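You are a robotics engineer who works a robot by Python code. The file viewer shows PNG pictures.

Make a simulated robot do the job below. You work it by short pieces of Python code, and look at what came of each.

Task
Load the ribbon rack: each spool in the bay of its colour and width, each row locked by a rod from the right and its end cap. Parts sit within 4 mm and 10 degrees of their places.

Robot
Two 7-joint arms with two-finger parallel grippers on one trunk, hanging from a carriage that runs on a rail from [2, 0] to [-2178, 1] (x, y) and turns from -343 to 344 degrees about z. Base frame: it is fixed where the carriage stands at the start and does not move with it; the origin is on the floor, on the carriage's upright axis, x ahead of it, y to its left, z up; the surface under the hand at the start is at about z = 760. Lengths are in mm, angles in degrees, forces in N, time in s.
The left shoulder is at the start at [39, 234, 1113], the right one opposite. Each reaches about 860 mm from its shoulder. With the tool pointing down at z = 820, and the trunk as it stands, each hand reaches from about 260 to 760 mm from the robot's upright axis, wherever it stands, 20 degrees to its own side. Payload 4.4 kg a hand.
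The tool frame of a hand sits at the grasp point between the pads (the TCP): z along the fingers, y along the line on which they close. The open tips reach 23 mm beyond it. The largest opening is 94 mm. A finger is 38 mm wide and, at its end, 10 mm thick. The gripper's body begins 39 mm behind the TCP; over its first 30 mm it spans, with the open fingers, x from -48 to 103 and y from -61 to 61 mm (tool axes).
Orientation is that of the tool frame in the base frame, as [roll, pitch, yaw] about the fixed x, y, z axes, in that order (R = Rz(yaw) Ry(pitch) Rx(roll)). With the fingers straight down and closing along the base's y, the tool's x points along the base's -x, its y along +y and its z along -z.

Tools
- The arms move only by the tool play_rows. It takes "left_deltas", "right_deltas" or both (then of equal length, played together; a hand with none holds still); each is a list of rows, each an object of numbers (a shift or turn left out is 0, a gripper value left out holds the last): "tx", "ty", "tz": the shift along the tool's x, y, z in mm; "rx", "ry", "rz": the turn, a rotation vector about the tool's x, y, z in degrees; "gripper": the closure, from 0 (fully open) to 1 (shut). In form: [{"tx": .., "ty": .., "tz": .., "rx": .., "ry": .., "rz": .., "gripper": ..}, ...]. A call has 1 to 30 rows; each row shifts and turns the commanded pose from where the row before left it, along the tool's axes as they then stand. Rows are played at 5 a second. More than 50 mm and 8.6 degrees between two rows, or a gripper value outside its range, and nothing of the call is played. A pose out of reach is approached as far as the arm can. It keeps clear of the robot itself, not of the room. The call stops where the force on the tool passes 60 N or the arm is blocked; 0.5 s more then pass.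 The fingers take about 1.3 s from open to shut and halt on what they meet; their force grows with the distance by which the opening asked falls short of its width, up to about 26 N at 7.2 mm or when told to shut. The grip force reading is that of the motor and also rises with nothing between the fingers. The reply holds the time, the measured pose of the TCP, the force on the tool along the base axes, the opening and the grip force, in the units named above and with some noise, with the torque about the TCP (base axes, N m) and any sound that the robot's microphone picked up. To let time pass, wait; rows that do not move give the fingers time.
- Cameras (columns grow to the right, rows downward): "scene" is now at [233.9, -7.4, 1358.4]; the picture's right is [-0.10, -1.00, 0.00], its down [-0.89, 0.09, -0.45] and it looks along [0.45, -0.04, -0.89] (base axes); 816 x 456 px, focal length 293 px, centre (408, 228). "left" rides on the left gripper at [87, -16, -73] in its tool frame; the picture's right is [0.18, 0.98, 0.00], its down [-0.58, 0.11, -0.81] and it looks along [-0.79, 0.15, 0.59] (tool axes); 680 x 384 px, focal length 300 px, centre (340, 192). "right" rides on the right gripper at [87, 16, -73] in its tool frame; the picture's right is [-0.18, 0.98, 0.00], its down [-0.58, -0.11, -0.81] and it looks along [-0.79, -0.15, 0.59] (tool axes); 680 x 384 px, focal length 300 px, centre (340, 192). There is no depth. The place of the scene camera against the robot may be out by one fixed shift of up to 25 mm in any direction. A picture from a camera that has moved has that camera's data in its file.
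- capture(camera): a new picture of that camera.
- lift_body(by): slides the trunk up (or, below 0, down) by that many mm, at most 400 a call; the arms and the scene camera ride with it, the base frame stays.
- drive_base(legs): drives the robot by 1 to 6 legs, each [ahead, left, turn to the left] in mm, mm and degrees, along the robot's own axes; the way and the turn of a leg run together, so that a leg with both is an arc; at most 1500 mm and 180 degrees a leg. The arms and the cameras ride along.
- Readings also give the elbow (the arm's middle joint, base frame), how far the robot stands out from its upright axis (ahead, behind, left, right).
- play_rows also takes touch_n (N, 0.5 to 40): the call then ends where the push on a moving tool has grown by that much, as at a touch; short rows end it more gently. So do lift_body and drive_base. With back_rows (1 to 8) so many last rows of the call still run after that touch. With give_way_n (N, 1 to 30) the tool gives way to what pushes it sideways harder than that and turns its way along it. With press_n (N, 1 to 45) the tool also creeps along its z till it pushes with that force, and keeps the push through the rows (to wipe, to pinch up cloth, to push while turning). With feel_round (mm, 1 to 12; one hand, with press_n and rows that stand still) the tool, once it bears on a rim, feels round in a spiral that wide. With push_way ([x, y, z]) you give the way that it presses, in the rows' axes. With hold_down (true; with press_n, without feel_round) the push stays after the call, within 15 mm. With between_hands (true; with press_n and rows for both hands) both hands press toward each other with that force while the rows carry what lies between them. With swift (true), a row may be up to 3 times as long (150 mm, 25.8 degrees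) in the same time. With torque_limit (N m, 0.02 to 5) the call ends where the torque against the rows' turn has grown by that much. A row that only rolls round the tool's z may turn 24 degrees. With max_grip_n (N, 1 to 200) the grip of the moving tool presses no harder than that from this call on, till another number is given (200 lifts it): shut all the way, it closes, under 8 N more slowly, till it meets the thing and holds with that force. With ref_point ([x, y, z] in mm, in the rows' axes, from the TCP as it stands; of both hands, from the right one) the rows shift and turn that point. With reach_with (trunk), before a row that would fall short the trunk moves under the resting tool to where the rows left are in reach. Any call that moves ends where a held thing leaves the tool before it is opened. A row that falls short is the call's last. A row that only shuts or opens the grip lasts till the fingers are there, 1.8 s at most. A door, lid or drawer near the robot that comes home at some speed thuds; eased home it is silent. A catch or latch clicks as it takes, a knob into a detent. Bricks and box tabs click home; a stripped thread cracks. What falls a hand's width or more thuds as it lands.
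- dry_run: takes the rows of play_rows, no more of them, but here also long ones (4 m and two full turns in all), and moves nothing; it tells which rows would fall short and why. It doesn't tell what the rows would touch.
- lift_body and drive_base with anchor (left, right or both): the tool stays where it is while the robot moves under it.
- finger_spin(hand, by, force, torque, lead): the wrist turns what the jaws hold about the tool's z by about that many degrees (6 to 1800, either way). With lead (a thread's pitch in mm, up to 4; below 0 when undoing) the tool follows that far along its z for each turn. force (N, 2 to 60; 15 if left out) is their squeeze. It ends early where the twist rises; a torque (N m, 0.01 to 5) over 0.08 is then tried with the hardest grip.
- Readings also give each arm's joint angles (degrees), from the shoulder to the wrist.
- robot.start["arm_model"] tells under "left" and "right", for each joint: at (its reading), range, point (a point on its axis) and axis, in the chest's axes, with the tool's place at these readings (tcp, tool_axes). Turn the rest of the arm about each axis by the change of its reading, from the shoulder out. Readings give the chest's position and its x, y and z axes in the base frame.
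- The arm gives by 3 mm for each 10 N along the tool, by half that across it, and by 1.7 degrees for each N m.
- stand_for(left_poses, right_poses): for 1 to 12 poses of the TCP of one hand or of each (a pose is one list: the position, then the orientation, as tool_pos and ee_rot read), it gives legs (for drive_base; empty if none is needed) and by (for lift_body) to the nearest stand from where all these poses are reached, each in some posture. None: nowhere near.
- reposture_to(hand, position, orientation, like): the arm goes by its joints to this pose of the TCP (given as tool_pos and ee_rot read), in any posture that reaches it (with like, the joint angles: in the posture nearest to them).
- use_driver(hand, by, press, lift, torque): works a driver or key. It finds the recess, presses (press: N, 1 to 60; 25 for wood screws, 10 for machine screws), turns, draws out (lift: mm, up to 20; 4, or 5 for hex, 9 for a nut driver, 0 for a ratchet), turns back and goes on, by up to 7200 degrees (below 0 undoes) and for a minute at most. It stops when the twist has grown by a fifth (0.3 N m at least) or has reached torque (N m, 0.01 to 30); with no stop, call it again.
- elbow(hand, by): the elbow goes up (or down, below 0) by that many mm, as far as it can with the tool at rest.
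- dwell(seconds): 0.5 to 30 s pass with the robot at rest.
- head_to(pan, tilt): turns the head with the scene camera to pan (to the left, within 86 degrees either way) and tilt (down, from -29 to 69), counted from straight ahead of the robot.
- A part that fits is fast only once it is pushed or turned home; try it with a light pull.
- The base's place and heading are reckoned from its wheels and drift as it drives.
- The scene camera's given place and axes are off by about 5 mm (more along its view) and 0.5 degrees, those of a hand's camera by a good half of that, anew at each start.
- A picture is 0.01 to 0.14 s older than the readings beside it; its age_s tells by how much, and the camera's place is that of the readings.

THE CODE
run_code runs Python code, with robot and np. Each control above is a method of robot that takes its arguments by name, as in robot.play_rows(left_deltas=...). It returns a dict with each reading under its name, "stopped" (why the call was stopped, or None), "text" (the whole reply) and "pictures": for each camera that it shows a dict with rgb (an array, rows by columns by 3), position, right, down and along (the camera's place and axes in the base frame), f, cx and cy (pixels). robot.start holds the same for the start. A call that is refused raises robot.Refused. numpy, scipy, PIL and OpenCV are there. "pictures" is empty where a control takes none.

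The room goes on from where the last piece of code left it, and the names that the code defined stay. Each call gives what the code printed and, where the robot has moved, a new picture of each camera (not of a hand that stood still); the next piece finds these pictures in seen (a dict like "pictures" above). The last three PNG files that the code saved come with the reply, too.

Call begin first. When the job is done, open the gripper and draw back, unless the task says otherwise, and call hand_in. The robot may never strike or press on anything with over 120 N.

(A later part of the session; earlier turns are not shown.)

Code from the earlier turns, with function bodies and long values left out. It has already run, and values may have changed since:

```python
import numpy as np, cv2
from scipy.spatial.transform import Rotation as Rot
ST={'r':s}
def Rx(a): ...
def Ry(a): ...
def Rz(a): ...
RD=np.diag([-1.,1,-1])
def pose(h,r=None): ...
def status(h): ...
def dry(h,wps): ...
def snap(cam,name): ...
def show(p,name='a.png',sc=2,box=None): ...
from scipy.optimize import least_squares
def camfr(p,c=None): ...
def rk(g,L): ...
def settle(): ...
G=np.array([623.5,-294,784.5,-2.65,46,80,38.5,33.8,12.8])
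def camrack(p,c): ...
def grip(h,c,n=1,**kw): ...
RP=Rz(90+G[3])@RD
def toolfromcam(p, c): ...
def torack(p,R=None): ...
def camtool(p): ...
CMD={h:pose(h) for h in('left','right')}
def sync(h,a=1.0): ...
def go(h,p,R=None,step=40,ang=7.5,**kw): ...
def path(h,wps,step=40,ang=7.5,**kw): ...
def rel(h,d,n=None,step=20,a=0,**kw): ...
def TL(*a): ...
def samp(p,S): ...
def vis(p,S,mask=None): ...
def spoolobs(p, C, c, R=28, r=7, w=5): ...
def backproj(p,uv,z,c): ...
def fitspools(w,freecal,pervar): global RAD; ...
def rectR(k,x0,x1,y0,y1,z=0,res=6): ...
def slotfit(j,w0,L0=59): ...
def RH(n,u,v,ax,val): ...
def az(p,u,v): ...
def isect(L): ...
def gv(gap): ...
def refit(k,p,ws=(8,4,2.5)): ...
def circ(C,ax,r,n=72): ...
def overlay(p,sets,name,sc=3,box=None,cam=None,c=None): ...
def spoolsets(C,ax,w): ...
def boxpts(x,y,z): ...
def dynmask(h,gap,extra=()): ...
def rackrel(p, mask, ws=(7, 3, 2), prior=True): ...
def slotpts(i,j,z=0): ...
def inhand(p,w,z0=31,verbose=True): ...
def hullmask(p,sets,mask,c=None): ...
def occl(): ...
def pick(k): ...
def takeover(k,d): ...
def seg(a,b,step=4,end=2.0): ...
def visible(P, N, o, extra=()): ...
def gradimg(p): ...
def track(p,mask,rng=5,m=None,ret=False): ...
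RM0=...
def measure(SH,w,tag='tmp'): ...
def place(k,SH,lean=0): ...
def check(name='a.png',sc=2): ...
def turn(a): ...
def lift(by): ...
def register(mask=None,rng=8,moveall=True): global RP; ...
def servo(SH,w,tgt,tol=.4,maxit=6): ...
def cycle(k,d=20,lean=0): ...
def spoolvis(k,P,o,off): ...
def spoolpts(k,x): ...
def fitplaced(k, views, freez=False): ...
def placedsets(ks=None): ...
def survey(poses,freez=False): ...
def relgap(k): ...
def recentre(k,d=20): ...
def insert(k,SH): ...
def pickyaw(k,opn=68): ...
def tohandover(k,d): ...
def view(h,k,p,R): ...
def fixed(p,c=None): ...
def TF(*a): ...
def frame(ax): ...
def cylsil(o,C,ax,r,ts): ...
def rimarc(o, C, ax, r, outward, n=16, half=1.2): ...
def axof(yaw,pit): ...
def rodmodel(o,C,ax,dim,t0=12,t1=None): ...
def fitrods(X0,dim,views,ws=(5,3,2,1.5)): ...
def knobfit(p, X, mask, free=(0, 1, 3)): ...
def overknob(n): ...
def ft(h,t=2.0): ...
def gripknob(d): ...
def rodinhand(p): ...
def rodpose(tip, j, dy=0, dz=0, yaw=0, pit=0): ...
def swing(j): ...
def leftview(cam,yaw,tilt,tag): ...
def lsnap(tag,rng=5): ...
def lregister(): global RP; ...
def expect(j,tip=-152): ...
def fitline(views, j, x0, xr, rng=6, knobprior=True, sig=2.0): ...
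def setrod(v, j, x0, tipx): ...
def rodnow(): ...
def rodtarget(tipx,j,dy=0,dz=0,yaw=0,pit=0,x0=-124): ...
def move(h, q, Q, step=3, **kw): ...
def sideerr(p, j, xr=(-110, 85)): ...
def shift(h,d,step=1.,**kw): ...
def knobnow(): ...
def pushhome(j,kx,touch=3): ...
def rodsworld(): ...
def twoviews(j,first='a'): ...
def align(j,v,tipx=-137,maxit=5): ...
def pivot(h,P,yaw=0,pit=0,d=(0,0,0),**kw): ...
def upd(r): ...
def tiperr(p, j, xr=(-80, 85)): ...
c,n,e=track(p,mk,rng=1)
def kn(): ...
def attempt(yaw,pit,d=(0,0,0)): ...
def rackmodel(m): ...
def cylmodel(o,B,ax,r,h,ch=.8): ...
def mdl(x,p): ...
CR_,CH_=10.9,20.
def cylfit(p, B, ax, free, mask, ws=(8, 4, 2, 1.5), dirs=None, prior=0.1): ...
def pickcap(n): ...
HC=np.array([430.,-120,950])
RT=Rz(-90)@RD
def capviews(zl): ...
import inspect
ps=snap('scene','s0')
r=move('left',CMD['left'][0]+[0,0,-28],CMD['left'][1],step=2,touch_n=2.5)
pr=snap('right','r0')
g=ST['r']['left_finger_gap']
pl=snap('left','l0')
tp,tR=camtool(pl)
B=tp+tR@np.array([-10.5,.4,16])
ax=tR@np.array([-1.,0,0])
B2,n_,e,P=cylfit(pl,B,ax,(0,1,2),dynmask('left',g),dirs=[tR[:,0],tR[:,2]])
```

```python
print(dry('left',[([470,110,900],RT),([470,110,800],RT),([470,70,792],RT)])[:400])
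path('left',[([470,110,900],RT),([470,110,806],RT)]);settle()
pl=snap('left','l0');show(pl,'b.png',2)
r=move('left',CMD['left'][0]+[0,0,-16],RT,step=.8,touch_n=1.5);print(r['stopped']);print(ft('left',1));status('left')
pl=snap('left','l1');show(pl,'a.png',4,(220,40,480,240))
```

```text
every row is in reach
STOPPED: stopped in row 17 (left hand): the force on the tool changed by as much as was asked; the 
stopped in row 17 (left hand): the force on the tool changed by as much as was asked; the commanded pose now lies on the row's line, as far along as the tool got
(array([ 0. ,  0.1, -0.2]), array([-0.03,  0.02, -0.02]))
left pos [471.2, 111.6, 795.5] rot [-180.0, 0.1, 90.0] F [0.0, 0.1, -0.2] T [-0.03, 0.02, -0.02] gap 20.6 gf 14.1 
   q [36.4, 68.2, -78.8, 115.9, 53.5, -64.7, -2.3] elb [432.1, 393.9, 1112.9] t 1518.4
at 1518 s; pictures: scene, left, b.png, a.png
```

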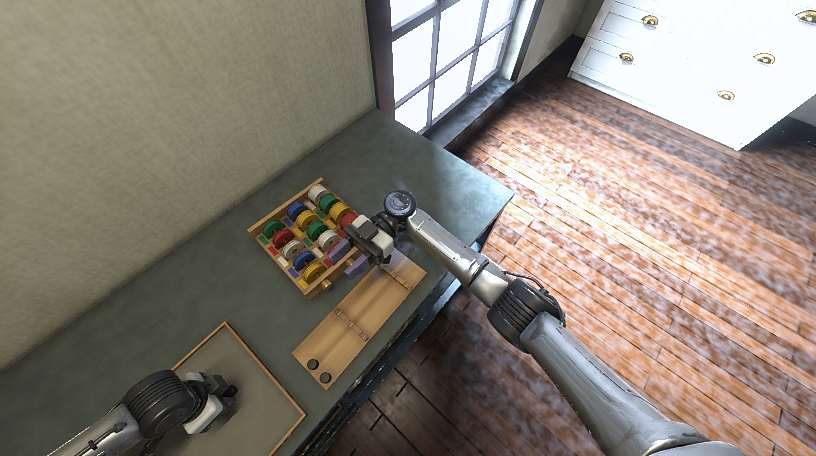

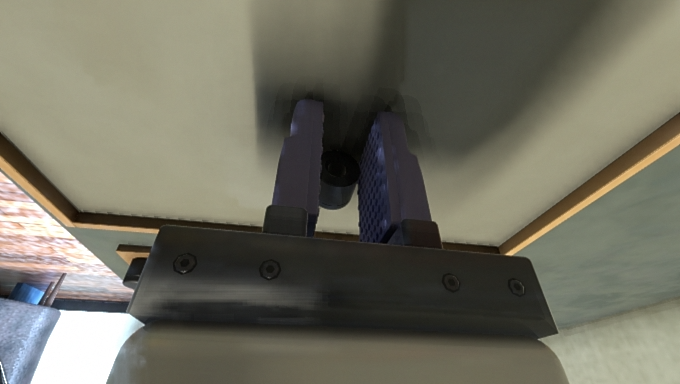

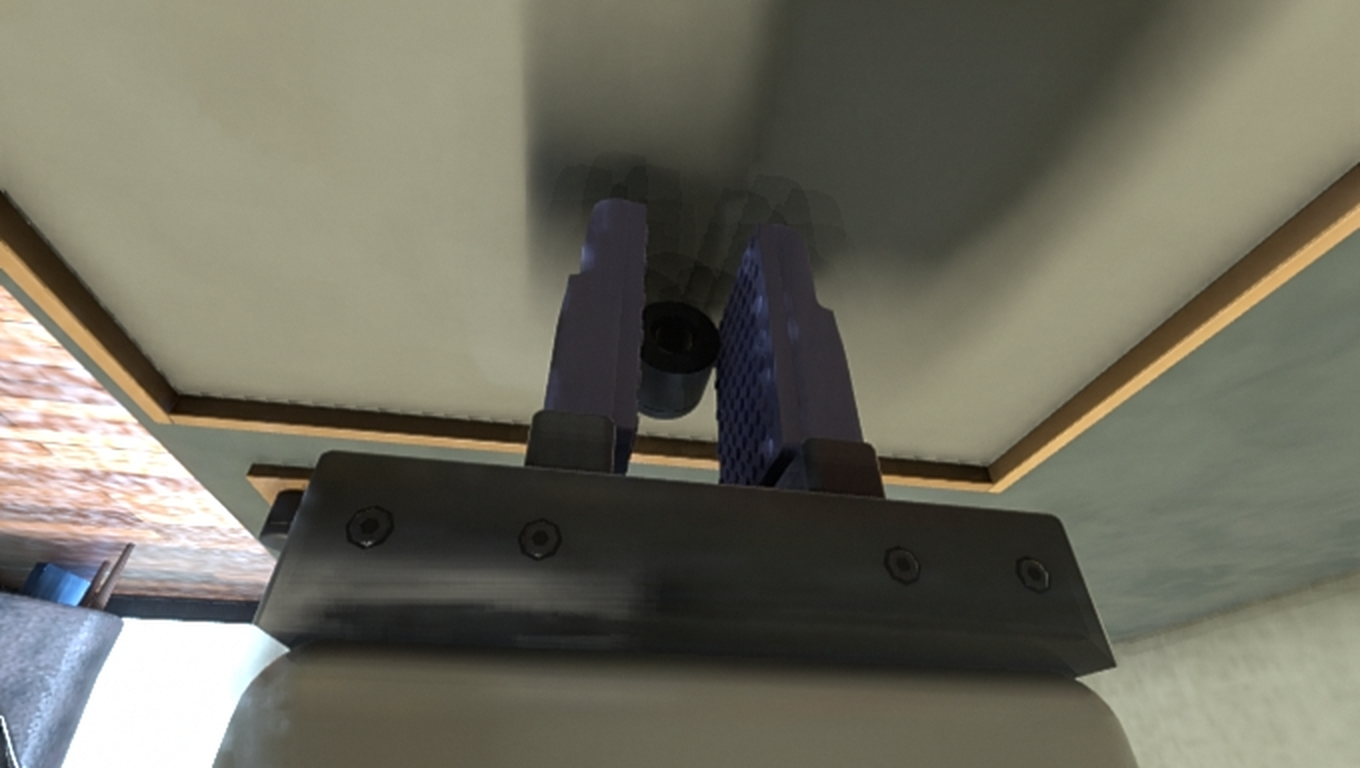

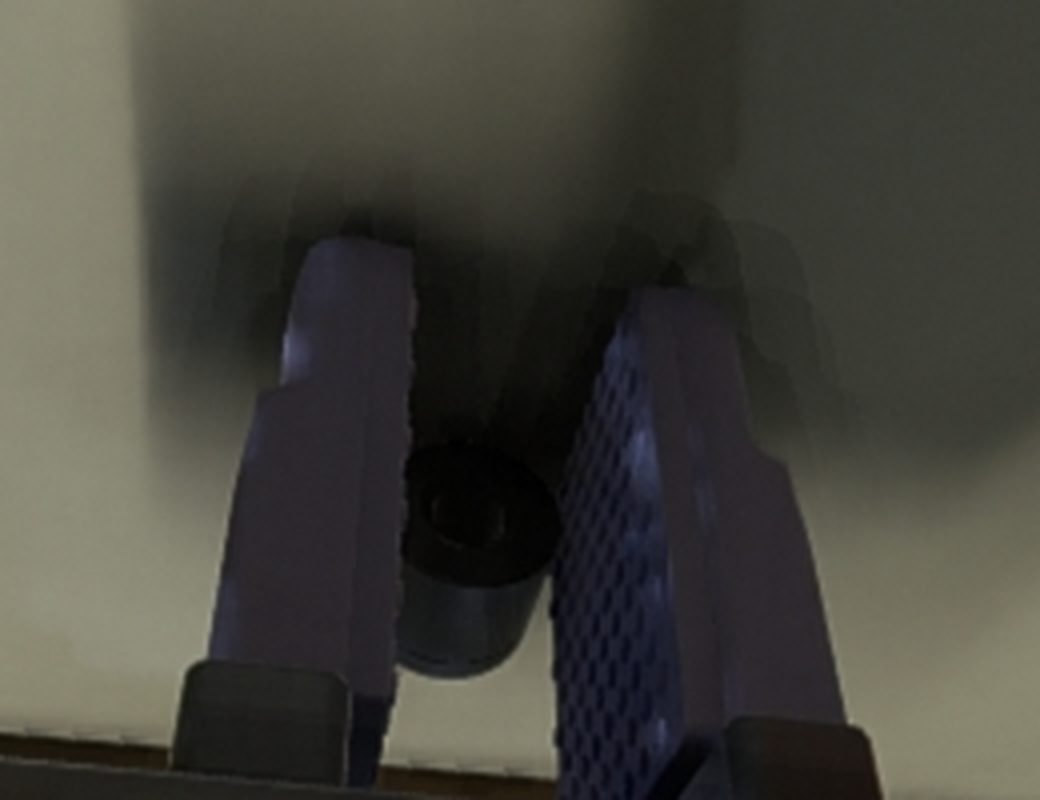

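```python
print(CMD['left'][0])
grip('left',gv(27));settle()
rel('left',[0,-8,-1.5],step=3,touch_n=3);rel('left',[0,-24.5,0],step=4,touch_n=3);settle();status('left')
pl=snap('left','l1');tp,tR=camtool(pl);print(tp)
B=tp+tR@np.array([20.5,.4,14.8]);ax=tR@np.array([-1.,0,0])
P,D=cylmodel(camfr(pl)[0],B,ax,CR_,CH_)
def bright(p,g=.5,k=1.):
    q=dict(p);q['rgb']=np.clip(255*(k*p['rgb']/255.)**g,0,255).astype(np.uint8);return q
overlay(bright(pl),[P],'a.png',5,(250,40,450,200));show(bright(pl),'b.png',5,(250,40,450,200))
```

```text
[470.1 110.  795.5]
left pos [473.2, 76.6, 791.1] rot [-180.0, 0.1, 90.0] F [0.0, 0.0, -0.7] T [-0.03, -0.03, -0.03] gap 26.8 gf 0.1 
   q [37.7, 63.5, -78.2, 114.2, 53.3, -68.0, -0.7] elb [443.2, 371.2, 1091.8] t 1523.2
[472.42  75.63 793.2 ]
at 1523 s; pictures: scene, left, a.png, b.png
```

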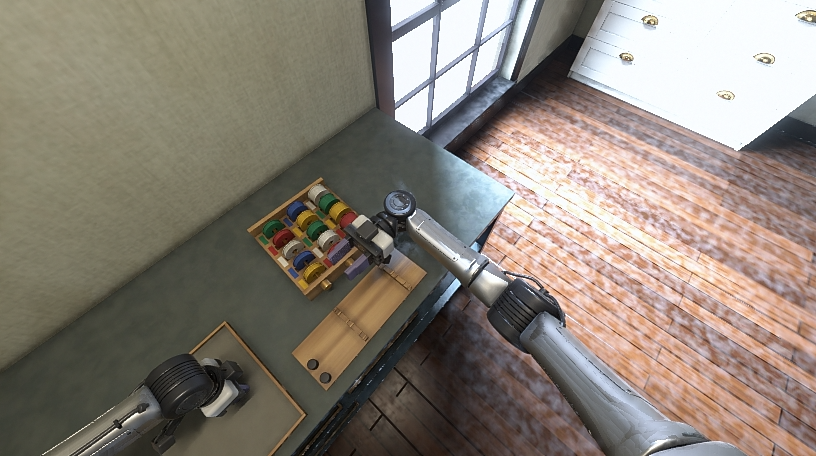

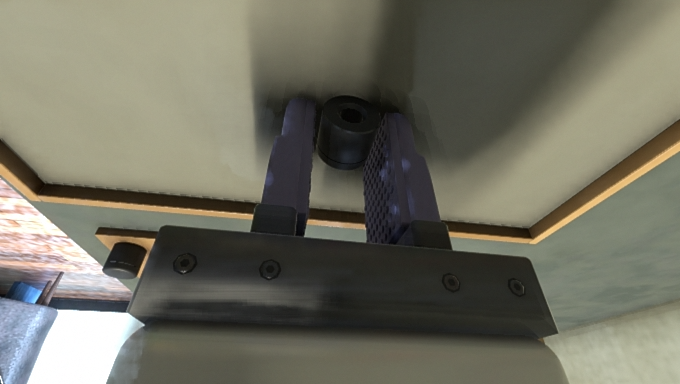

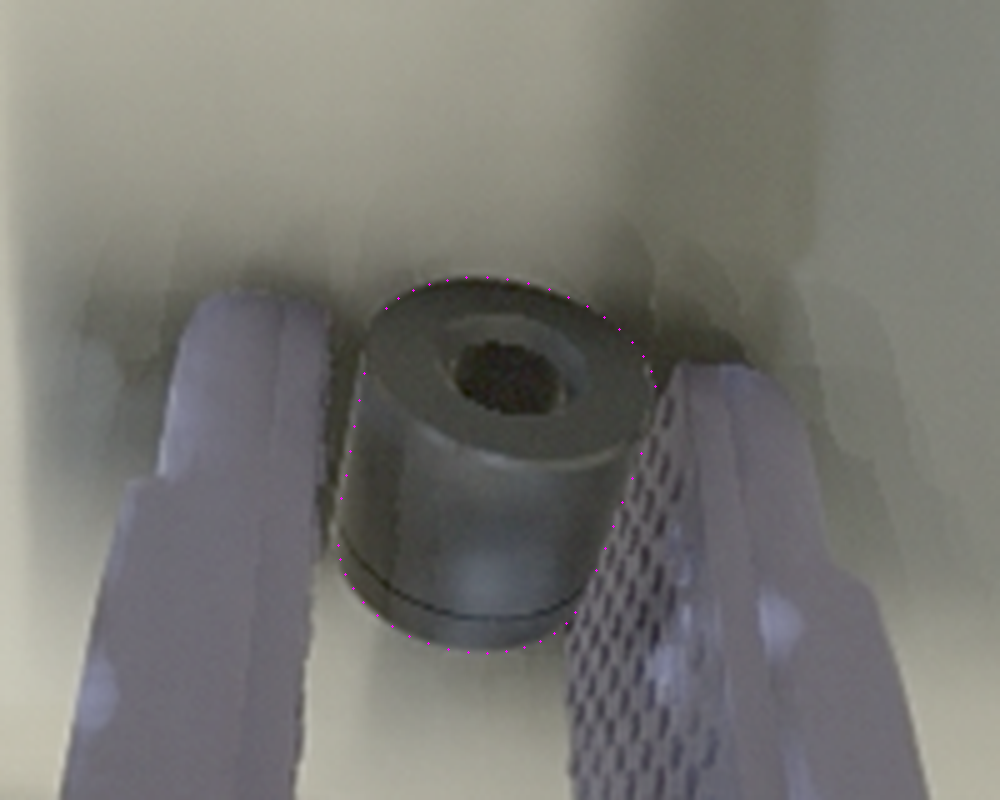

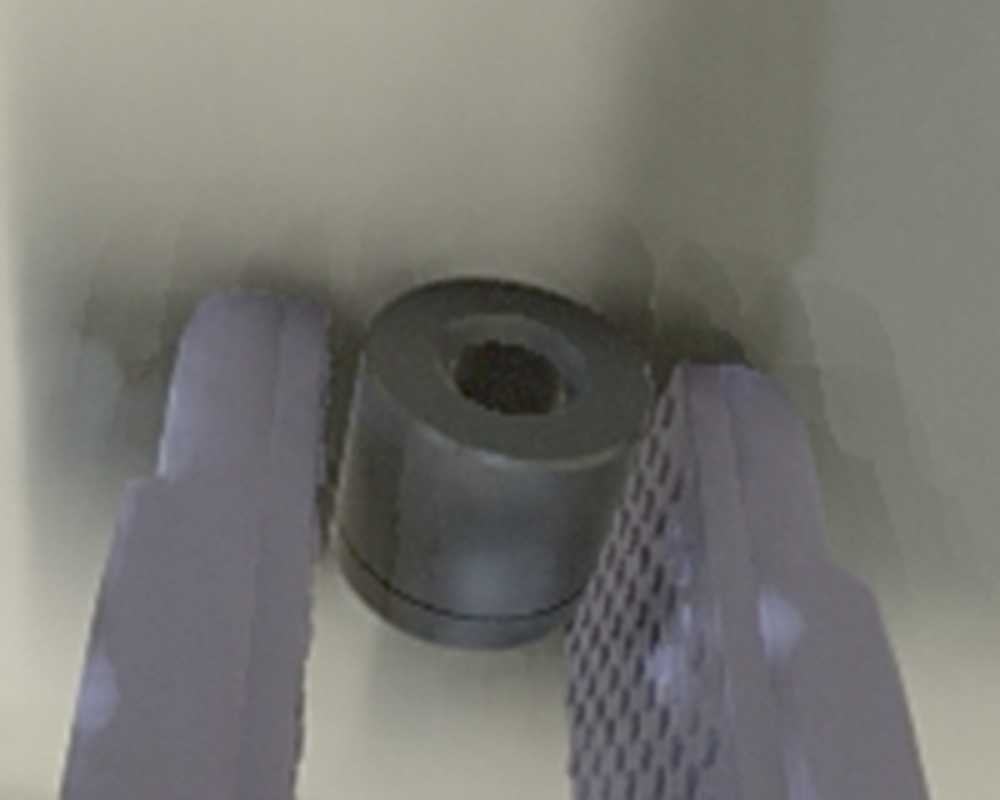

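```python
rel('left',[0,-1,0])
grip('left',1,max_grip_n=12);settle();grip('left',1,2,max_grip_n=200);settle();status('left')
rel('left',[0,0,10],step=3);rel('left',[0,0,130],step=30);settle()
def capinhand(B0=(21.5,.4,14.8),name='a.png'):
    pl=snap('left','ch');tp,tR=camtool(pl);g=ST['r']['left_finger_gap']
    B=tp+tR@np.array(B0,float);ax=tR@np.array([-1.,0,0])
    B2,n_,e,P=cylfit(pl,B,ax,(0,1,2),dynmask('left',g),dirs=tR.T,ws=(4,2,1.5,1.5));b=tR.T@(B2-tp);print('cap mouth in tool',b,n_,e,'gap',g)
    overlay(bright(pl),[P],name,5,(250,40,450,200));return b,pl
b,pl=capinhand();show(bright(pl),'b.png',5,(250,40,450,200))
```

```text
left pos [472.0, 76.3, 792.2] rot [-180.0, 0.1, 90.0] F [0.1, 0.5, 0.6] T [0.0, 0.0, 0.02] gap 20.7 gf 25.0 
   q [37.8, 63.3, -78.2, 114.2, 53.3, -68.1, -0.7] elb [443.5, 369.7, 1096.0] t 1526.5
cap mouth in tool [21.58  0.7  15.27] 19 0.03712186747964573 gap 20.7
at 1530 s; pictures: scene, left, a.png, b.png
```

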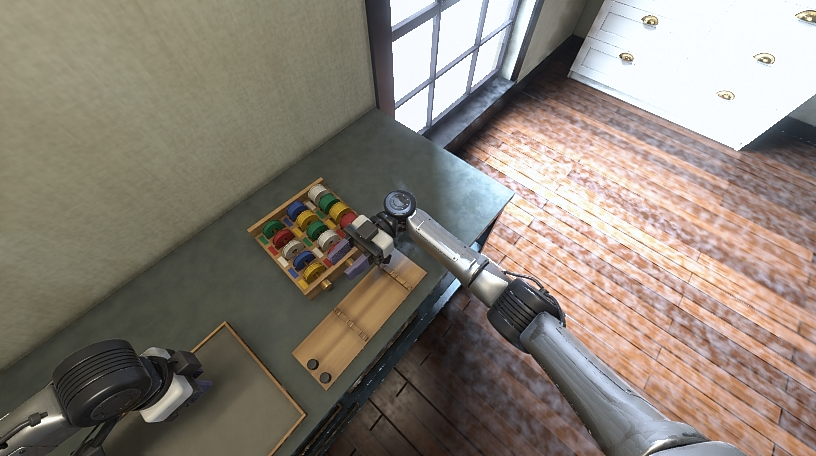

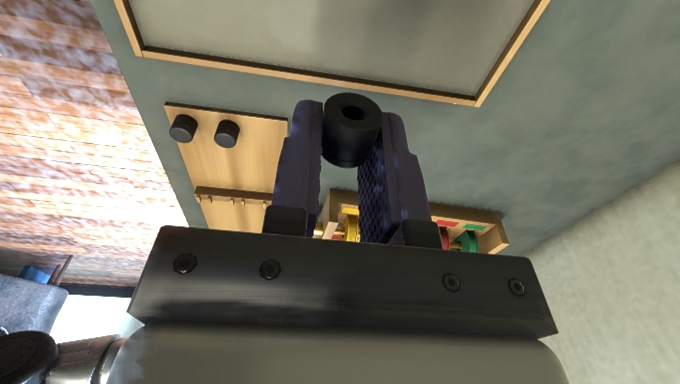

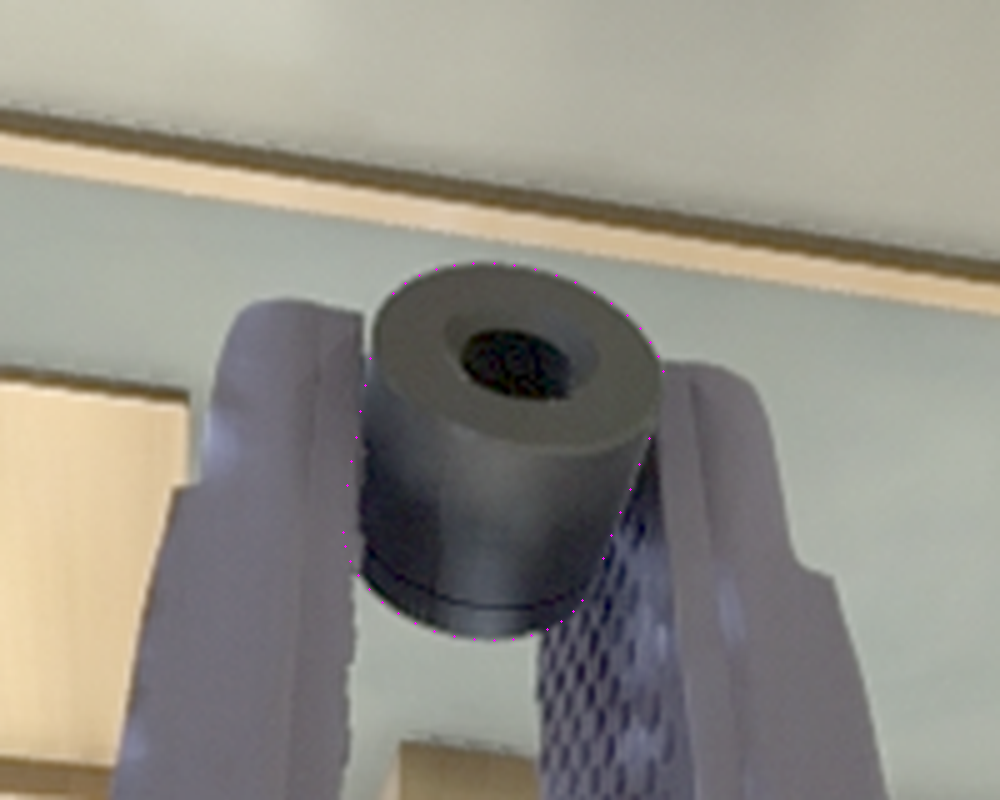

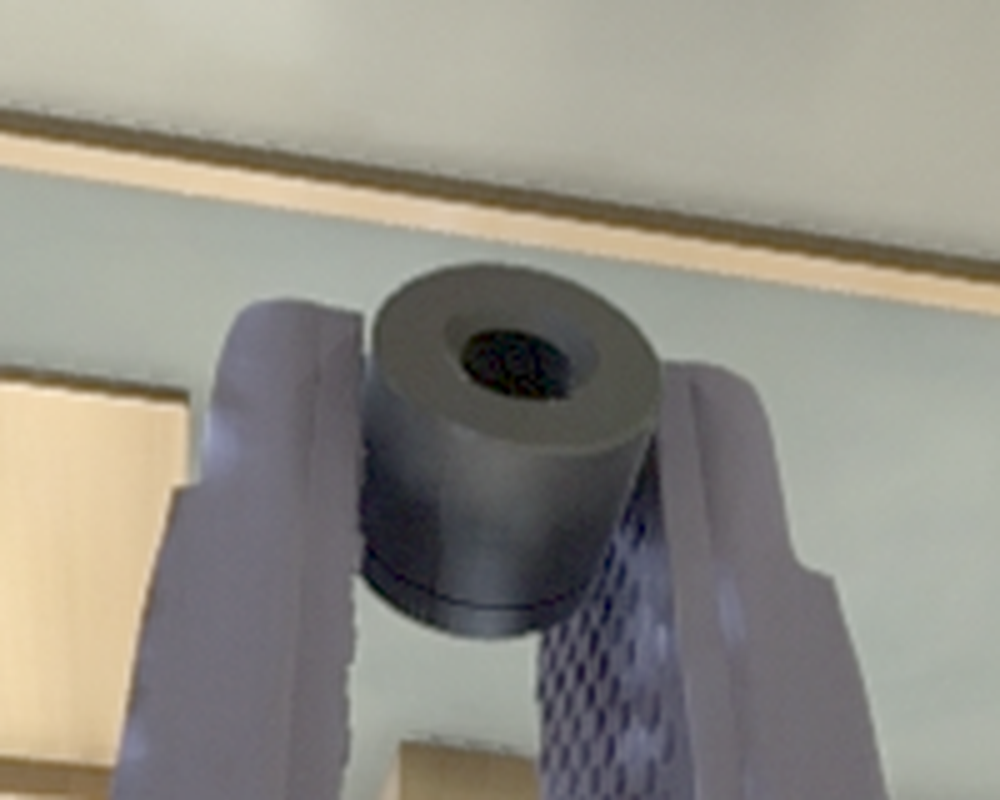

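```python
BM=b.copy()
def eul(R): return list(np.round(Rot.from_matrix(R).as_euler('xyz',degrees=True),2))
def lpose(j,x=146,roll=0,B=None):
    B=BM if B is None else B
    R=Rz(G[3])@Rx(roll)@RD
    return rk(G,[x,80*j,13.3])-R@B,R
def rpose(j,a=35,x=-148,yaw=0):
    R=Rz(G[3]+yaw)@Ry(-a)@Rz(180)@RD
    return rk(G,[x,80*j,13.7])-R@np.array([17.,0,21.]),R
print(rpose(0))
for js in([1],[0],[-1],[1,0,-1]):
  for roll in(0,-12,12):
    L=[[*map(float,lpose(j,x,roll)[0]),*map(float,eul(lpose(j,x,roll)[1]))] for j in js for x in(130,160)]
    Rr=[[*map(float,rpose(j)[0]),*map(float,eul(rpose(j)[1]))] for j in js]
    try:
        r=robot.stand_for(left_poses=L,right_poses=Rr);print(js,roll,r.get('legs'),r.get('by'),r['text'][:200])
    except Exception as e: print(e)
print(ST['r']['robot x, y, heading'],ST['r']['chest position'])
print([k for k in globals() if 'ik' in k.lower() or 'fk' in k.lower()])
```

```text
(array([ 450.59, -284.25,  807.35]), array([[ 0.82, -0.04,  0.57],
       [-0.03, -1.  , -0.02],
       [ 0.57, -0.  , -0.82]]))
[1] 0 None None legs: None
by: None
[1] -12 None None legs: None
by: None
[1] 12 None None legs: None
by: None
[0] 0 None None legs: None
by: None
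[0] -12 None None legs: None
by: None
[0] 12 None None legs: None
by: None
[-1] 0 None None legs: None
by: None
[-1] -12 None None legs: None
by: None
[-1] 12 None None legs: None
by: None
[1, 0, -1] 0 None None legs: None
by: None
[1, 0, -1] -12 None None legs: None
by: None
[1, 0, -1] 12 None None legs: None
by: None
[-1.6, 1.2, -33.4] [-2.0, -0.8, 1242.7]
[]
at 1530 s; pictures: scene
```

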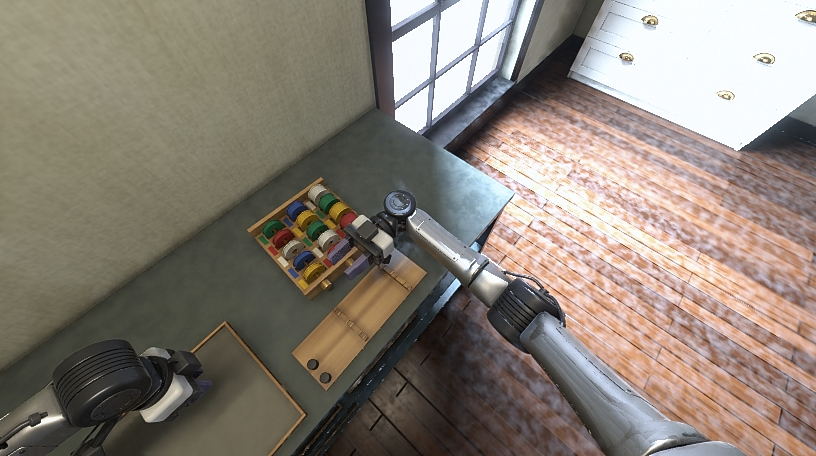

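```python
for j in(1,0,-1):
    L=[[*map(float,lpose(j,x,0)[0]),*map(float,eul(lpose(j,x,0)[1]))] for x in(130,160)]
    r=robot.stand_for(left_poses=L);print('L',j,r.get('legs'),r.get('by'))
    Rr=[[*map(float,rpose(j)[0]),*map(float,eul(rpose(j)[1]))]]
    r=robot.stand_for(right_poses=Rr);print('R',j,r.get('legs'),r.get('by'))
import json
print(json.dumps(robot.start['arm_model'],default=lambda o:np.round(o,3).tolist())[:3500])
print({k:v for k,v in ST['r'].items() if 'chest' in k})
```

```text
L 1 [[0.0, 0.0, -60.0]] -200.0
R 1 [] 0.0
L 0 [[0.0, 0.0, -60.0]] -200.0
R 0 [] 0.0
L -1 [[0.0, 0.0, -60.0]] -200.0
R -1 [] 0.0
{"left": {"at": [76.64, 45.42, -56.84, 117.21, 92.33, -115.17, 69.6], "range": [[-66.0, 170.0], [-23.0, 147.0], [-147.0, 147.0], [2.0, 144.0], [-164.0, 164.0], [-115.0, 115.0], [-172.0, 172.0]], "point": [[40.0, 161.4, 0.0], [40.0, 234.3, 0.0], [116.7, 314.4, -18.2], [317.9, 482.7, -48.4], [379.9, 405.7, -3.0], [449.8, 218.0, 91.1], [449.8, 218.0, 36.1]], "axis": [[0.0, -1.0, 0.0], [0.231, 0.0, 0.9729], [-0.683, -0.7122, 0.1622], [0.1856, -0.384, -0.9045], [-0.3159, 0.8483, -0.4249], [-0.9372, -0.3487, 0.0007], [0.0008, -0.0001, 1.0]], "slides": [false, false, false, false, false, false, false], "tcp": [449.7, 218.0, -70.9], "tool_axes": [[-1.0, -0.0002, 0.0008], [-0.0002, 1.0, 0.0001], [-0.0008, 0.0001, -1.0]]}, "right": {"at": [76.82, 33.33, -57.42, 91.67, 78.62, -115.11, 52.61], "range": [[-66.0, 170.0], [-23.0, 147.0], [-147.0, 147.0], [2.0, 144.0], [-164.0, 164.0], [-115.0, 115.0], [-172.0, 172.0]], "point": [[40.0, -161.4, 0.0], [40.0, -234.4, 0.0], [131.4, -296.1, -21.4], [362.6, -418.1, -58.2], [445.8, -359.7, -19.7], [567.4, -200.4, 74.2], [567.5, -200.4, 19.2]], "axis": [[0.0, -1.0, 0.0], [-0.2281, 0.0, -0.9736], [0.8135, -0.5495, -0.1906],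 [-0.0959, -0.4499, 0.8879], [0.5496, 0.7198, 0.4241], [0.7946, -0.6071, 0.0005], [0.0002, -0.0006, -1.0]], "slides": [false, false, false, false, false, false, false], "tcp": [567.5, -200.5, -87.8], "tool_axes": [[-1.0, -0.0001, -0.0002], [-0.0001, 1.0, -0.0006], [0.0002, -0.0006, -1.0]]}}
{'chest position': [-2.0, -0.8, 1242.7], 'chest axes': [[0.8327, -0.5537, 0.0], [0.5537, 0.8327, 0.0], [0.0, 0.0, 1.0]]}
at 1530 s; pictures: scene
```

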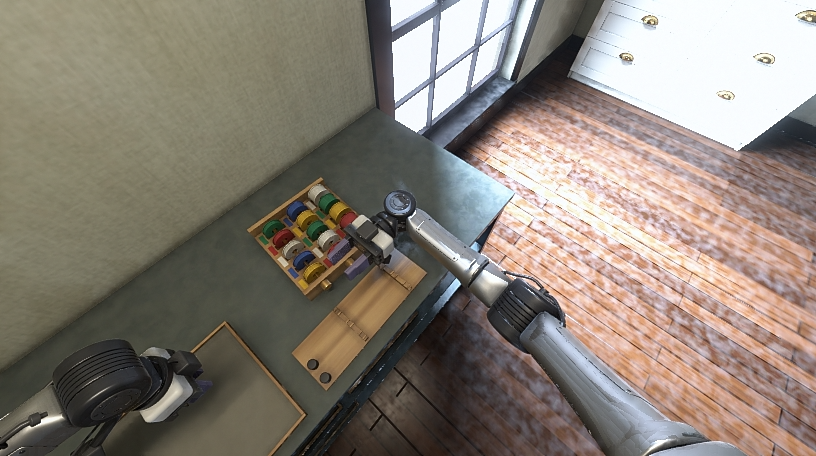

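```python
AM=robot.start['arm_model']
def fk(h,q,pts=False):
    m=AM[h];R=np.eye(3);t=np.zeros(3);PP=[]
    for i in range(7):
        a=np.array(m['axis'][i],float);p=np.array(m['point'][i],float);PP.append(R@p+t)
        Ri=Rot.from_rotvec(a/np.linalg.norm(a)*np.radians(q[i]-m['at'][i])).as_matrix()
        t=t+R@(p-Ri@p);R=R@Ri
    o=R@np.array(m['tcp'])+t;Q=R@np.array(m['tool_axes']).T
    return (o,Q,np.array(PP)) if pts else (o,Q)
for h in('left','right'):
    o,Q=fk(h,ST['r'][h+'_joint angles']);C=np.array(ST['r']['chest axes']).T
    print(C@o+ST['r']['chest position'],pose(h)[0],Rot.from_matrix(C@Q@pose(h)[1].T).as_rotvec(degrees=True))
def ik(h,p,R,hd,cz,q0=None,wm=.002):
    C=Rz(hd);pc=C.T@(np.asarray(p)-[0,0,cz]);Rc=C.T@R;rg=np.array(AM[h]['range']);mid=rg.mean(1);hw=(rg[:,1]-rg[:,0])/2
    q0=np.array(AM[h]['at'] if q0 is None else q0,float);q0=np.clip(q0,rg[:,0]+1,rg[:,1]-1)
    def res(q):
        o,Q=fk(h,q);return np.r_[o-pc,Rot.from_matrix(Q@Rc.T).as_rotvec(degrees=True)*4,((q-mid)/hw)**3*.3]
    f=least_squares(res,q0,bounds=(rg[:,0],rg[:,1]),max_nfev=60)
    return f.x,float(np.linalg.norm(f.fun[:6]))
# plain reach: wrist distance from the shoulder
def wd(h,p,R,hd,cz):
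    s=Rz(hd)@np.array([40,234.3 if h=='left' else -234.3,0])+[0,0,cz];return np.linalg.norm(np.asarray(p)-R[:,2]*162-s)
o,Q,PP=fk('left',[60,45,-56,2,90,0,0],True);print('max',np.linalg.norm(PP[5]-PP[1]))
o,Q,PP=fk('left',[60,45,-56,30,90,0,0],True);print('30',np.linalg.norm(PP[5]-PP[1]))
for cz in(1000,1060,1120):
  for hd in(-45,-55,-65,-75,-85,-95):
    print(cz,hd,[round(wd('left',*lpose(j,150),hd,cz)) for j in(1,0,-1)],[round(wd('right',*rpose(j),hd,cz)) for j in(1,0,-1)])
```

```text
[471.46  74.93 932.58] [471.2  75.2 933. ] [0.01 0.   0.  ]
[ 429.1  -258.05  948.52] [ 430.3 -256.7  947.8] [ 0.04  0.06 -0.11]
max 701.0432632450357
30 692.494507627161
1000 -45 [703, 744, 791] [502, 506, 523]
1000 -55 [667, 706, 752] [535, 542, 561]
1000 -65 [636, 673, 716] [564, 575, 597]
1000 -75 [613, 645, 686] [589, 605, 630]
1000 -85 [597, 626, 662] [610, 630, 660]
1000 -95 [592, 615, 647] [628, 652, 685]
1060 -45 [708, 748, 795] [513, 517, 533]
1060 -55 [672, 711, 756] [545, 552, 571]
1060 -65 [641, 678, 721] [573, 584, 606]
1060 -75 [618, 650, 691] [598, 613, 639]
1060 -85 [603, 631, 667] [619, 639, 668]
1060 -95 [597, 620, 652] [636, 660, 693]
1120 -45 [717, 757, 804] [530, 534, 549]
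1120 -55 [682, 720, 765] [561, 568, 586]
1120 -65 [652, 688, 730] [589, 600, 621]
1120 -75 [629, 661, 700] [613, 628, 653]
1120 -85 [614, 641, 677] [634, 653, 681]
1120 -95 [608, 631, 662] [650, 674, 706]
at 1530 s; pictures: none, as the robot has not moved
```

```python
def ikm(h,p,R,hd,cz,n=4,seed=0):
    rng=np.random.default_rng(seed);rg=np.array(AM[h]['range']);best=None
    S=[ST['r'][h+'_joint angles'],AM[h]['at']]+[rg[:,0]+(rg[:,1]-rg[:,0])*(.2+.6*rng.random(7)) for _ in range(n)]
    for q0 in S:
        q,e=ik(h,p,R,hd,cz,q0);mg=np.min(np.minimum(q-rg[:,0],rg[:,1]-q))
        sc=(e>1,e if e>1 else -mg)
        if best is None or sc<best[0]: best=(sc,q,e,mg)
    return best[1:]
import time;t0=time.time()
for cz in(1040,):
  for hd in(-65,-75,-85):
    for j in(1,-1):
        q,e,mg=ikm('left',*lpose(j,150),hd,cz,1);print(cz,hd,j,'L',np.round(q),round(e,1),round(mg))
        q,e,mg=ikm('right',*rpose(j),hd,cz,2);print(cz,hd,j,'R',np.round(q),round(e,1),round(mg),np.round(Rz(hd)@fk('right',q,True)[2][3]+[0,0,cz]))
print(time.time()-t0)
```

```text
1040 -65 1 L [ 79.  66. -83.  60.  88. -85.  56.] 0.0 30
1040 -65 1 R [  77.  -19.  -95.   82.   53.  -62. -133.] 0.0 4 [  84. -373.  961.]
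1040 -65 -1 L [  86.   31. -105.   10.  106.  -81.   41.] 13.1 8
1040 -65 -1 R [  82.   -9.  -97.   72.   70.  -50. -154.] 0.0 14 [  38. -425.  988.]
1040 -75 1 L [ 65.  83. -72.  68.  89. -83.  58.] 0.0 32
1040 -75 1 R [  67.  -23.  -90.   82.   48.  -63. -145.] 30.0 0 [  32. -350.  911.]
1040 -75 -1 L [ 80.  54. -80.  34.  85. -86.  51.] 0.0 29
1040 -75 -1 R [  79.  -21.  -95.   61.   74.  -50. -166.] 0.0 2 [  30. -376.  976.]
1040 -85 1 L [ 37. 100. -62.  73. 105. -70.  55.] 0.0 45
1040 -85 1 R [  60.  -23.  -90.   87.   45.  -59. -153.] 77.8 0 [ -31. -331.  872.]
1040 -85 -1 L [ 73.  74. -77.  48.  88. -85.  56.] 0.0 30
1040 -85 -1 R [  73.  -23.  -90.   67.   66.  -50. -170.] 48.4 0 [ -28. -361.  940.]
6.2341015338897705
at 1530 s; pictures: none, as the robot has not moved
```

```python
print(lpose(0,roll=-12)[1][:,2])
qL=[75,60,-80,45,88,-85,52];qR=[80,-12,-96,72,65,-52,-150]
for cz in(1060,1140):
  for j,hds in((1,(-50,-58)),(0,(-58,-66)),(-1,(-66,-72))):
    for hd in hds:
        q,e=ik('left',*lpose(j,152,-12),hd,cz,qL);s=f'{cz} j{j} {hd} L{np.round(q)} e{e:.0f} d{wd("left",*lpose(j,152,-12),hd,cz):.0f}'
        for a,yw in((35,0),(42,20)):
            q,e=ik('right',*rpose(j,a,yaw=yw),hd,cz,qR);s+=f' | R{np.round(q)} e{e:.0f}'
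        print(s)
```

```text
[-0.01 -0.21 -0.98]
1060 j1 -50 L[ 76.  42. -74.  42.  86. -78.  46.] e0 d675 | R[  77.   -4.  -97.   93.   48.  -64. -121.] e0 | R[  82.    1. -103.   93.   54.  -42. -138.] e0
1060 j1 -58 L[ 72.  58. -73.  55.  89. -77.  51.] e0 d649 | R[  76.  -12.  -96.   87.   49.  -62. -128.] e0 | R[  81.   -8. -103.   87.   60.  -40. -147.] e0
1060 j0 -58 L[ 76.  43. -71.  37.  85. -78.  47.] e0 d684 | R[  80.   -6.  -98.   84.   56.  -55. -135.] e0 | R[  85.   -3. -106.   83.   73.  -33. -161.] e0
1060 j0 -66 L[ 71.  59. -71.  51.  88. -76.  53.] e0 d659 | R[  78.  -14.  -97.   77.   59.  -54. -143.] e0 | R[  85.  -12. -107.   75.   83.  -32. -172.] e0
1060 j-1 -66 L[ 76.  40. -64.  22.  79. -79.  43.] e0 d699 | R[  80.  -10.  -98.   70.   69.  -48. -156.] e0 | R[  91.  -10. -116.   73.   90.  -22. -172.] e27
1060 j-1 -72 L[ 73.  55. -69.  39.  86. -77.  51.] e0 d681 | R[  78.  -18.  -96.   63.   71.  -49. -163.] e0 | R[  91.  -17. -117.   70.   90.  -22. -172.] e38
1140 j1 -50 L[ 70.  37. -72.  32.  86. -72.  39.] e0 d690 | R[  67.   -4.  -98.   87.   39.  -61. -125.] e0 | R[  73.   -1. -106.   87.   46.  -38. -139.] e0
1140 j1 -58 L[ 62.  53. -66.  48.  85. -71.  47.] e0 d665 | R[  65.  -12.  -98.   80.   41.  -59. -132.] e0 | R[  73.   -9. -107.   80.   54.  -35. -148.] e0
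1140 j0 -58 L[ 70.  36. -65.  23.  82. -72.  38.] e0 d699 | R[  71.   -6. -100.   78.   49.  -51. -137.] e0 | R[  78.   -5. -112.   76.   70.  -26. -161.] e0
1140 j0 -66 L[ 63.  54. -66.  43.  86. -70.  48.] e0 d675 | R[  69.  -15.  -99.   70.   52.  -49. -146.] e0 | R[  84.  -18. -123.   68.   90.  -17. -172.] e3
1140 j-1 -66 L[ 73.  34. -74.  10.  91. -69.  36.] e9 d713 | R[  72.  -12. -101.   63.   65.  -43. -159.] e0 | R[  86.  -14. -126.   66.   90.  -14. -172.] e29
1140 j-1 -72 L[ 65.  48. -61.  26.  83. -71.  43.] e0 d696 | R[  70.  -20.  -99.   55.   68.  -43. -167.] e0 | R[  85.  -21. -127.   63.   90.  -13. -172.] e41
at 1530 s; pictures: none, as the robot has not moved
```

```python
RL0=Rz(G[3]+20)@RD
print(dry('left',[([520,110,1020],RL0)])[:300])
q,R=rpose(1);RR0=Rz(20)@R;pr0=np.array([470.,-150,990])
print(dry('right',[([430,-260,1000],CMD['right'][1]),([470,-230,1000],RR0)])[:600])
print(ik('right',[470,-230,1000],RR0,-33.4,1243,qR))
print(ST['r']['text'])
```

```text
every row is in reach
every row is in reach
(array([  84.83,   17.8 , -101.67,  101.84,   57.63,  -50.8 , -134.56]), 0.00020241879809153104)
time_s: 1529.9
left_tool_pos: [471.2, 75.2, 933.0]
left_ee_rot: [-180.0, 0.1, 90.0]
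left_force: [0.5, -0.5, -0.8]
left_mean force: [0.02, 0.01, -0.02]
left_ft_torque: [-0.02, 0.02, 0.01]
left_finger_gap: 20.7
left_gripper_force: 25.6
left_joint angles: [47.3, 71.5, -70.1, 129.6, 66.7, -82.1, 1.0]
left_elbow: [449.0, 394.3, 1154.8]
right_tool_pos: [430.3, -256.7, 947.8]
right_ee_rot: [54.5, 90.0, 144.4]
right_force: [0.4, 0.2, 0.1]
right_mean force: [-0.24, -0.15, 0.51]
right_ft_torque: [0.0, 0.02, 0.01]
right_finger_gap: 40.1
right_gripper_force: 0.1
right_joint angles: [41.2, 7.9, -42.6, 60.6, 121.5, -92.3, -90.2]
right_elbow: [105.6, -387.8, 978.5]
trunk travel left (down, up): [-380.0, 390.0]
robot x, y, heading: [-1.6, 1.2, -33.4]
stands out: [644.0, 94.0, 654.0, 348.0]
chest position: [-2.0, -0.8, 1242.7]
chest axes: [[0.8327, -0.5537, 0.0], [0.5537, 0.8327, 0.0], [0.0, 0.0, 1.0]]
head pan, tilt: [-15.1, 60.0]
at 1530 s; pictures: scene
```

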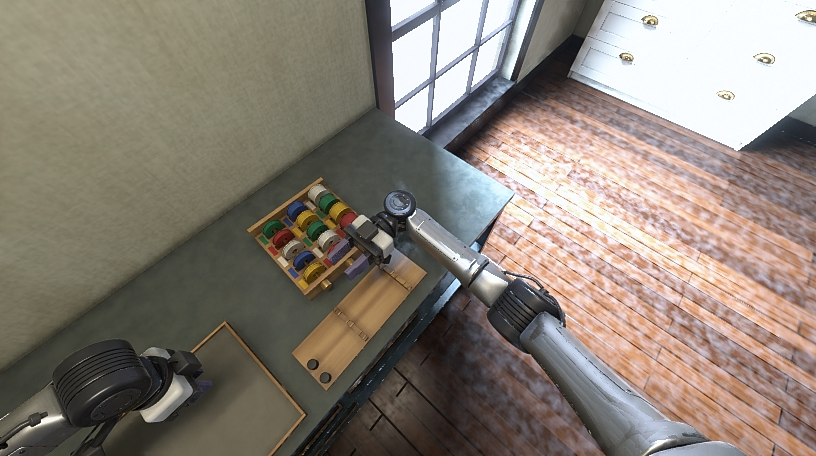

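```python
path('left',[([600,110,1030],RL0)]);
path('right',[([430,-260,1020],CMD['right'][1]),([470,-230,1030],RR0)]);settle()
status('left');status('right')
turn(-22)
status('left');status('right')
```

```text
left pos [601.6, 109.7, 1029.5] rot [179.9, 0.0, -162.7] F [-0.1, -0.3, -0.6] T [-0.02, 0.02, 0.02] gap 20.7 gf 25.1 
   q [55.5, 73.6, -57.5, 111.5, 81.1, -92.6, 86.0] elb [453.3, 402.9, 1182.3] t 1538.6
right pos [469.6, -231.5, 1028.2] rot [-179.7, -34.9, 17.4] F [0.3, 0.0, -0.3] T [0.01, -0.02, 0.02] gap 40.1 gf 0.0 
   q [62.3, 15.7, -69.5, 102.5, 50.2, -75.1, -152.9] elb [135.8, -463.0, 1080.1] t 1538.6
base [-0.7, 3.9, -55.9] [-0.8, 1.0, 1243.0]
left pos [597.3, -129.2, 1028.9] rot [179.9, 0.0, 174.8] F [-0.1, -0.5, -0.2] T [-0.01, 0.0, -0.02] gap 20.7 gf 25.5 
   q [55.5, 73.6, -57.5, 111.5, 81.1, -92.6, 86.0] elb [573.5, 195.6, 1183.1] t 1540.8
right pos [346.5, -394.7, 1028.8] rot [-179.7, -34.9, -5.3] F [-1.2, -1.3, -0.1] T [-0.01, -0.01, -0.05] gap 40.1 gf 0.0 
   q [62.3, 15.7, -69.5, 102.5, 50.2, -75.2, -152.9] elb [-48.6, -480.9, 1081.1] t 1540.8
at 1541 s; pictures: scene, right, left
```

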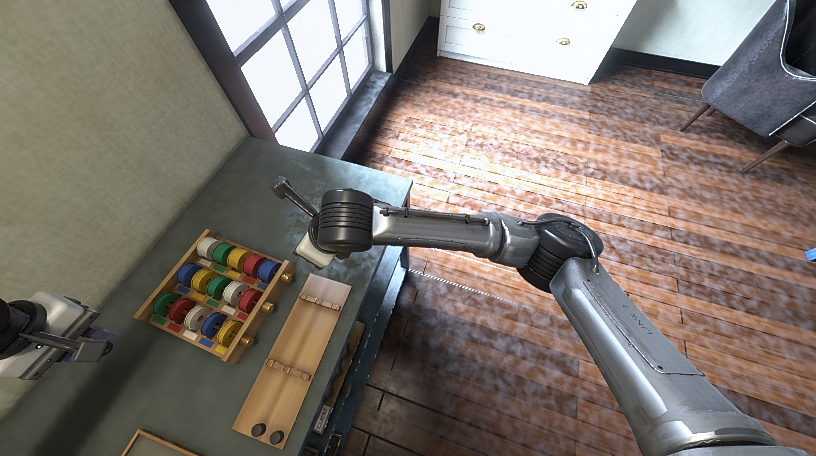

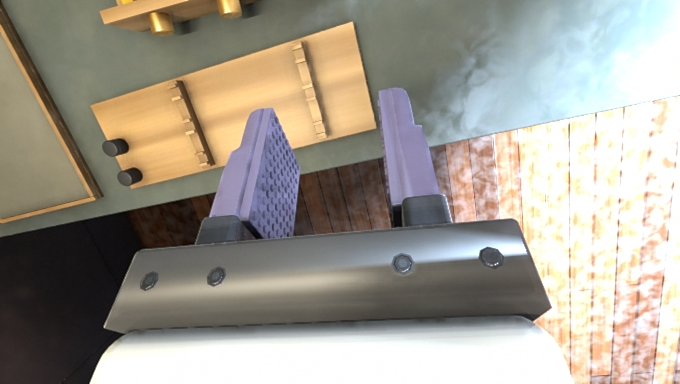

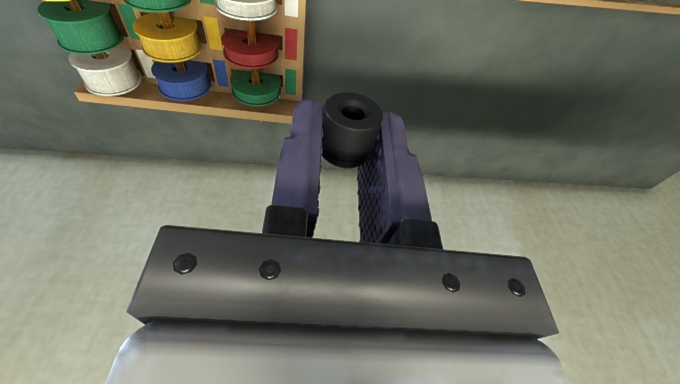

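```python
lift(-90)
r=upd(robot.lift_body(by=-90.,anchor='both'));settle();sync('left');sync('right');print(ST['r']['chest position'])
status('left');status('right')
RL=lpose(1,roll=-12)[1]
print(dry('left',[(rk(G,[10,60,135]),RL),(rk(G,[185,80,100]),RL),lpose(1,165,-12),lpose(1,130,-12)])[:600])
q,R=rpose(1);print(dry('right',[(q+[-25,0,80],R),(q+[-15,0,0],R),(q+[5,0,0],R)])[:600])
```

```text
chest [-2.4, 0.8, 1154.1]
[-2.1, 0.1, 1064.7]
left pos [597.3, -129.0, 940.0] rot [179.9, 0.0, 174.8] F [0.1, -0.6, -0.4] T [-0.01, 0.0, 0.02] gap 20.7 gf 25.0 
   q [64.6, 73.1, -53.2, 111.7, 87.8, -104.2, 87.0] elb [577.9, 185.4, 1024.3] t 1545.7
right pos [346.5, -394.1, 939.5] rot [-179.7, -34.9, -5.2] F [-0.4, -0.3, -0.2] T [-0.04, 0.03, 0.02] gap 40.1 gf 0.1 
   q [70.1, 14.3, -64.7, 104.1, 57.6, -82.8, -151.2] elb [-32.1, -492.1, 952.1] t 1545.7
every row is in reach
every row is in reach
at 1546 s; pictures: scene, right, left
```

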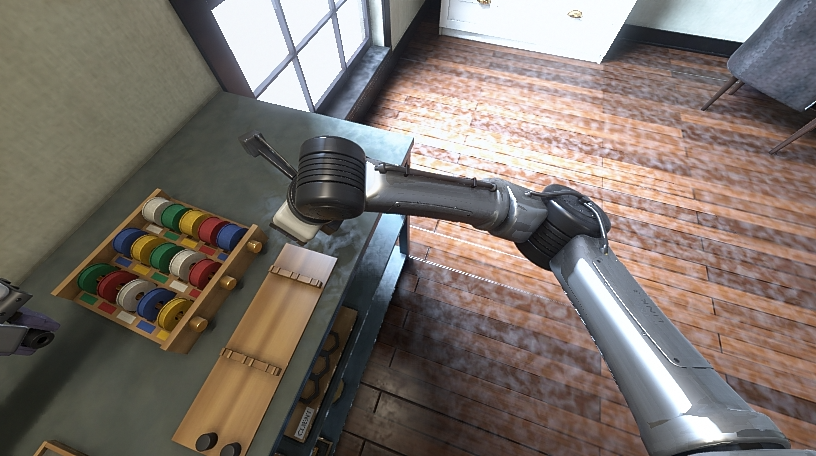

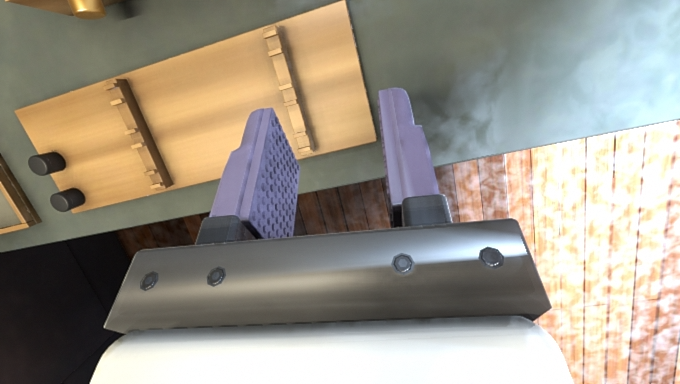

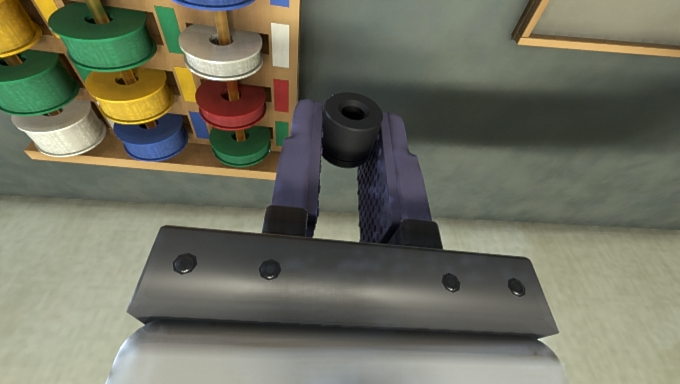

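```python
def lmask(): return dynmask('left',ST['r']['left_finger_gap'],[boxpts((0,23),(-11.5,12.5),(3,27))])
def lreg(mask=None,rng=8):
    global RP
    settle();p=snap('left','reg');c,n,e=track(p,lmask() if mask is None else mask,rng=rng)
    o,Rc=camrack(p,c);ow,Rw,_,_=camfr(p);yaw=Rot.from_matrix(Rw@Rc.T).as_rotvec(degrees=True)[2];g0=ow-Rz(yaw)@o
    print('register',n,round(e,2),g0-G[:3],round(yaw-G[3],2));assert n>50 and e<.45
    G[:2]=g0[:2];G[3]=yaw;RP=Rz(90+G[3])@RD
    return p,c
go('left',rk(G,[10,50,135]),RL)
p,c=lreg();print(G)
RL=lpose(1,roll=-12)[1]
path('left',[(rk(G,[150,80,100]),RL)]);settle()
p=snap('left','t1');c,n,e=track(p,lmask());print(n,e,toolfromcam(p,c)[0],torack(G,camtool(p)[0]) if torack.__code__.co_argcount==2 else torack(camtool(p)[0]))
show(p,'a.png',2)
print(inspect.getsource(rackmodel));print(RM0)
```

```text
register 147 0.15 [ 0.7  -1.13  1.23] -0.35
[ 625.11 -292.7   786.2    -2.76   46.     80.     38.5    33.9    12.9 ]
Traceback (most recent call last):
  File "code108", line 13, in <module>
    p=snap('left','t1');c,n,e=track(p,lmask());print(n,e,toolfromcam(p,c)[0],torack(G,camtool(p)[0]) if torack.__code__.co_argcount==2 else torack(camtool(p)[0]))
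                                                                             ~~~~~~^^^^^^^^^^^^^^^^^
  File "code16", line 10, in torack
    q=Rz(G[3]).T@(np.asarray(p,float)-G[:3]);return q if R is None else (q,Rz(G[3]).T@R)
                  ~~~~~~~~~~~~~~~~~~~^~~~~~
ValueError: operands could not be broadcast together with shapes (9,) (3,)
at 1550 s; pictures: scene, left
```

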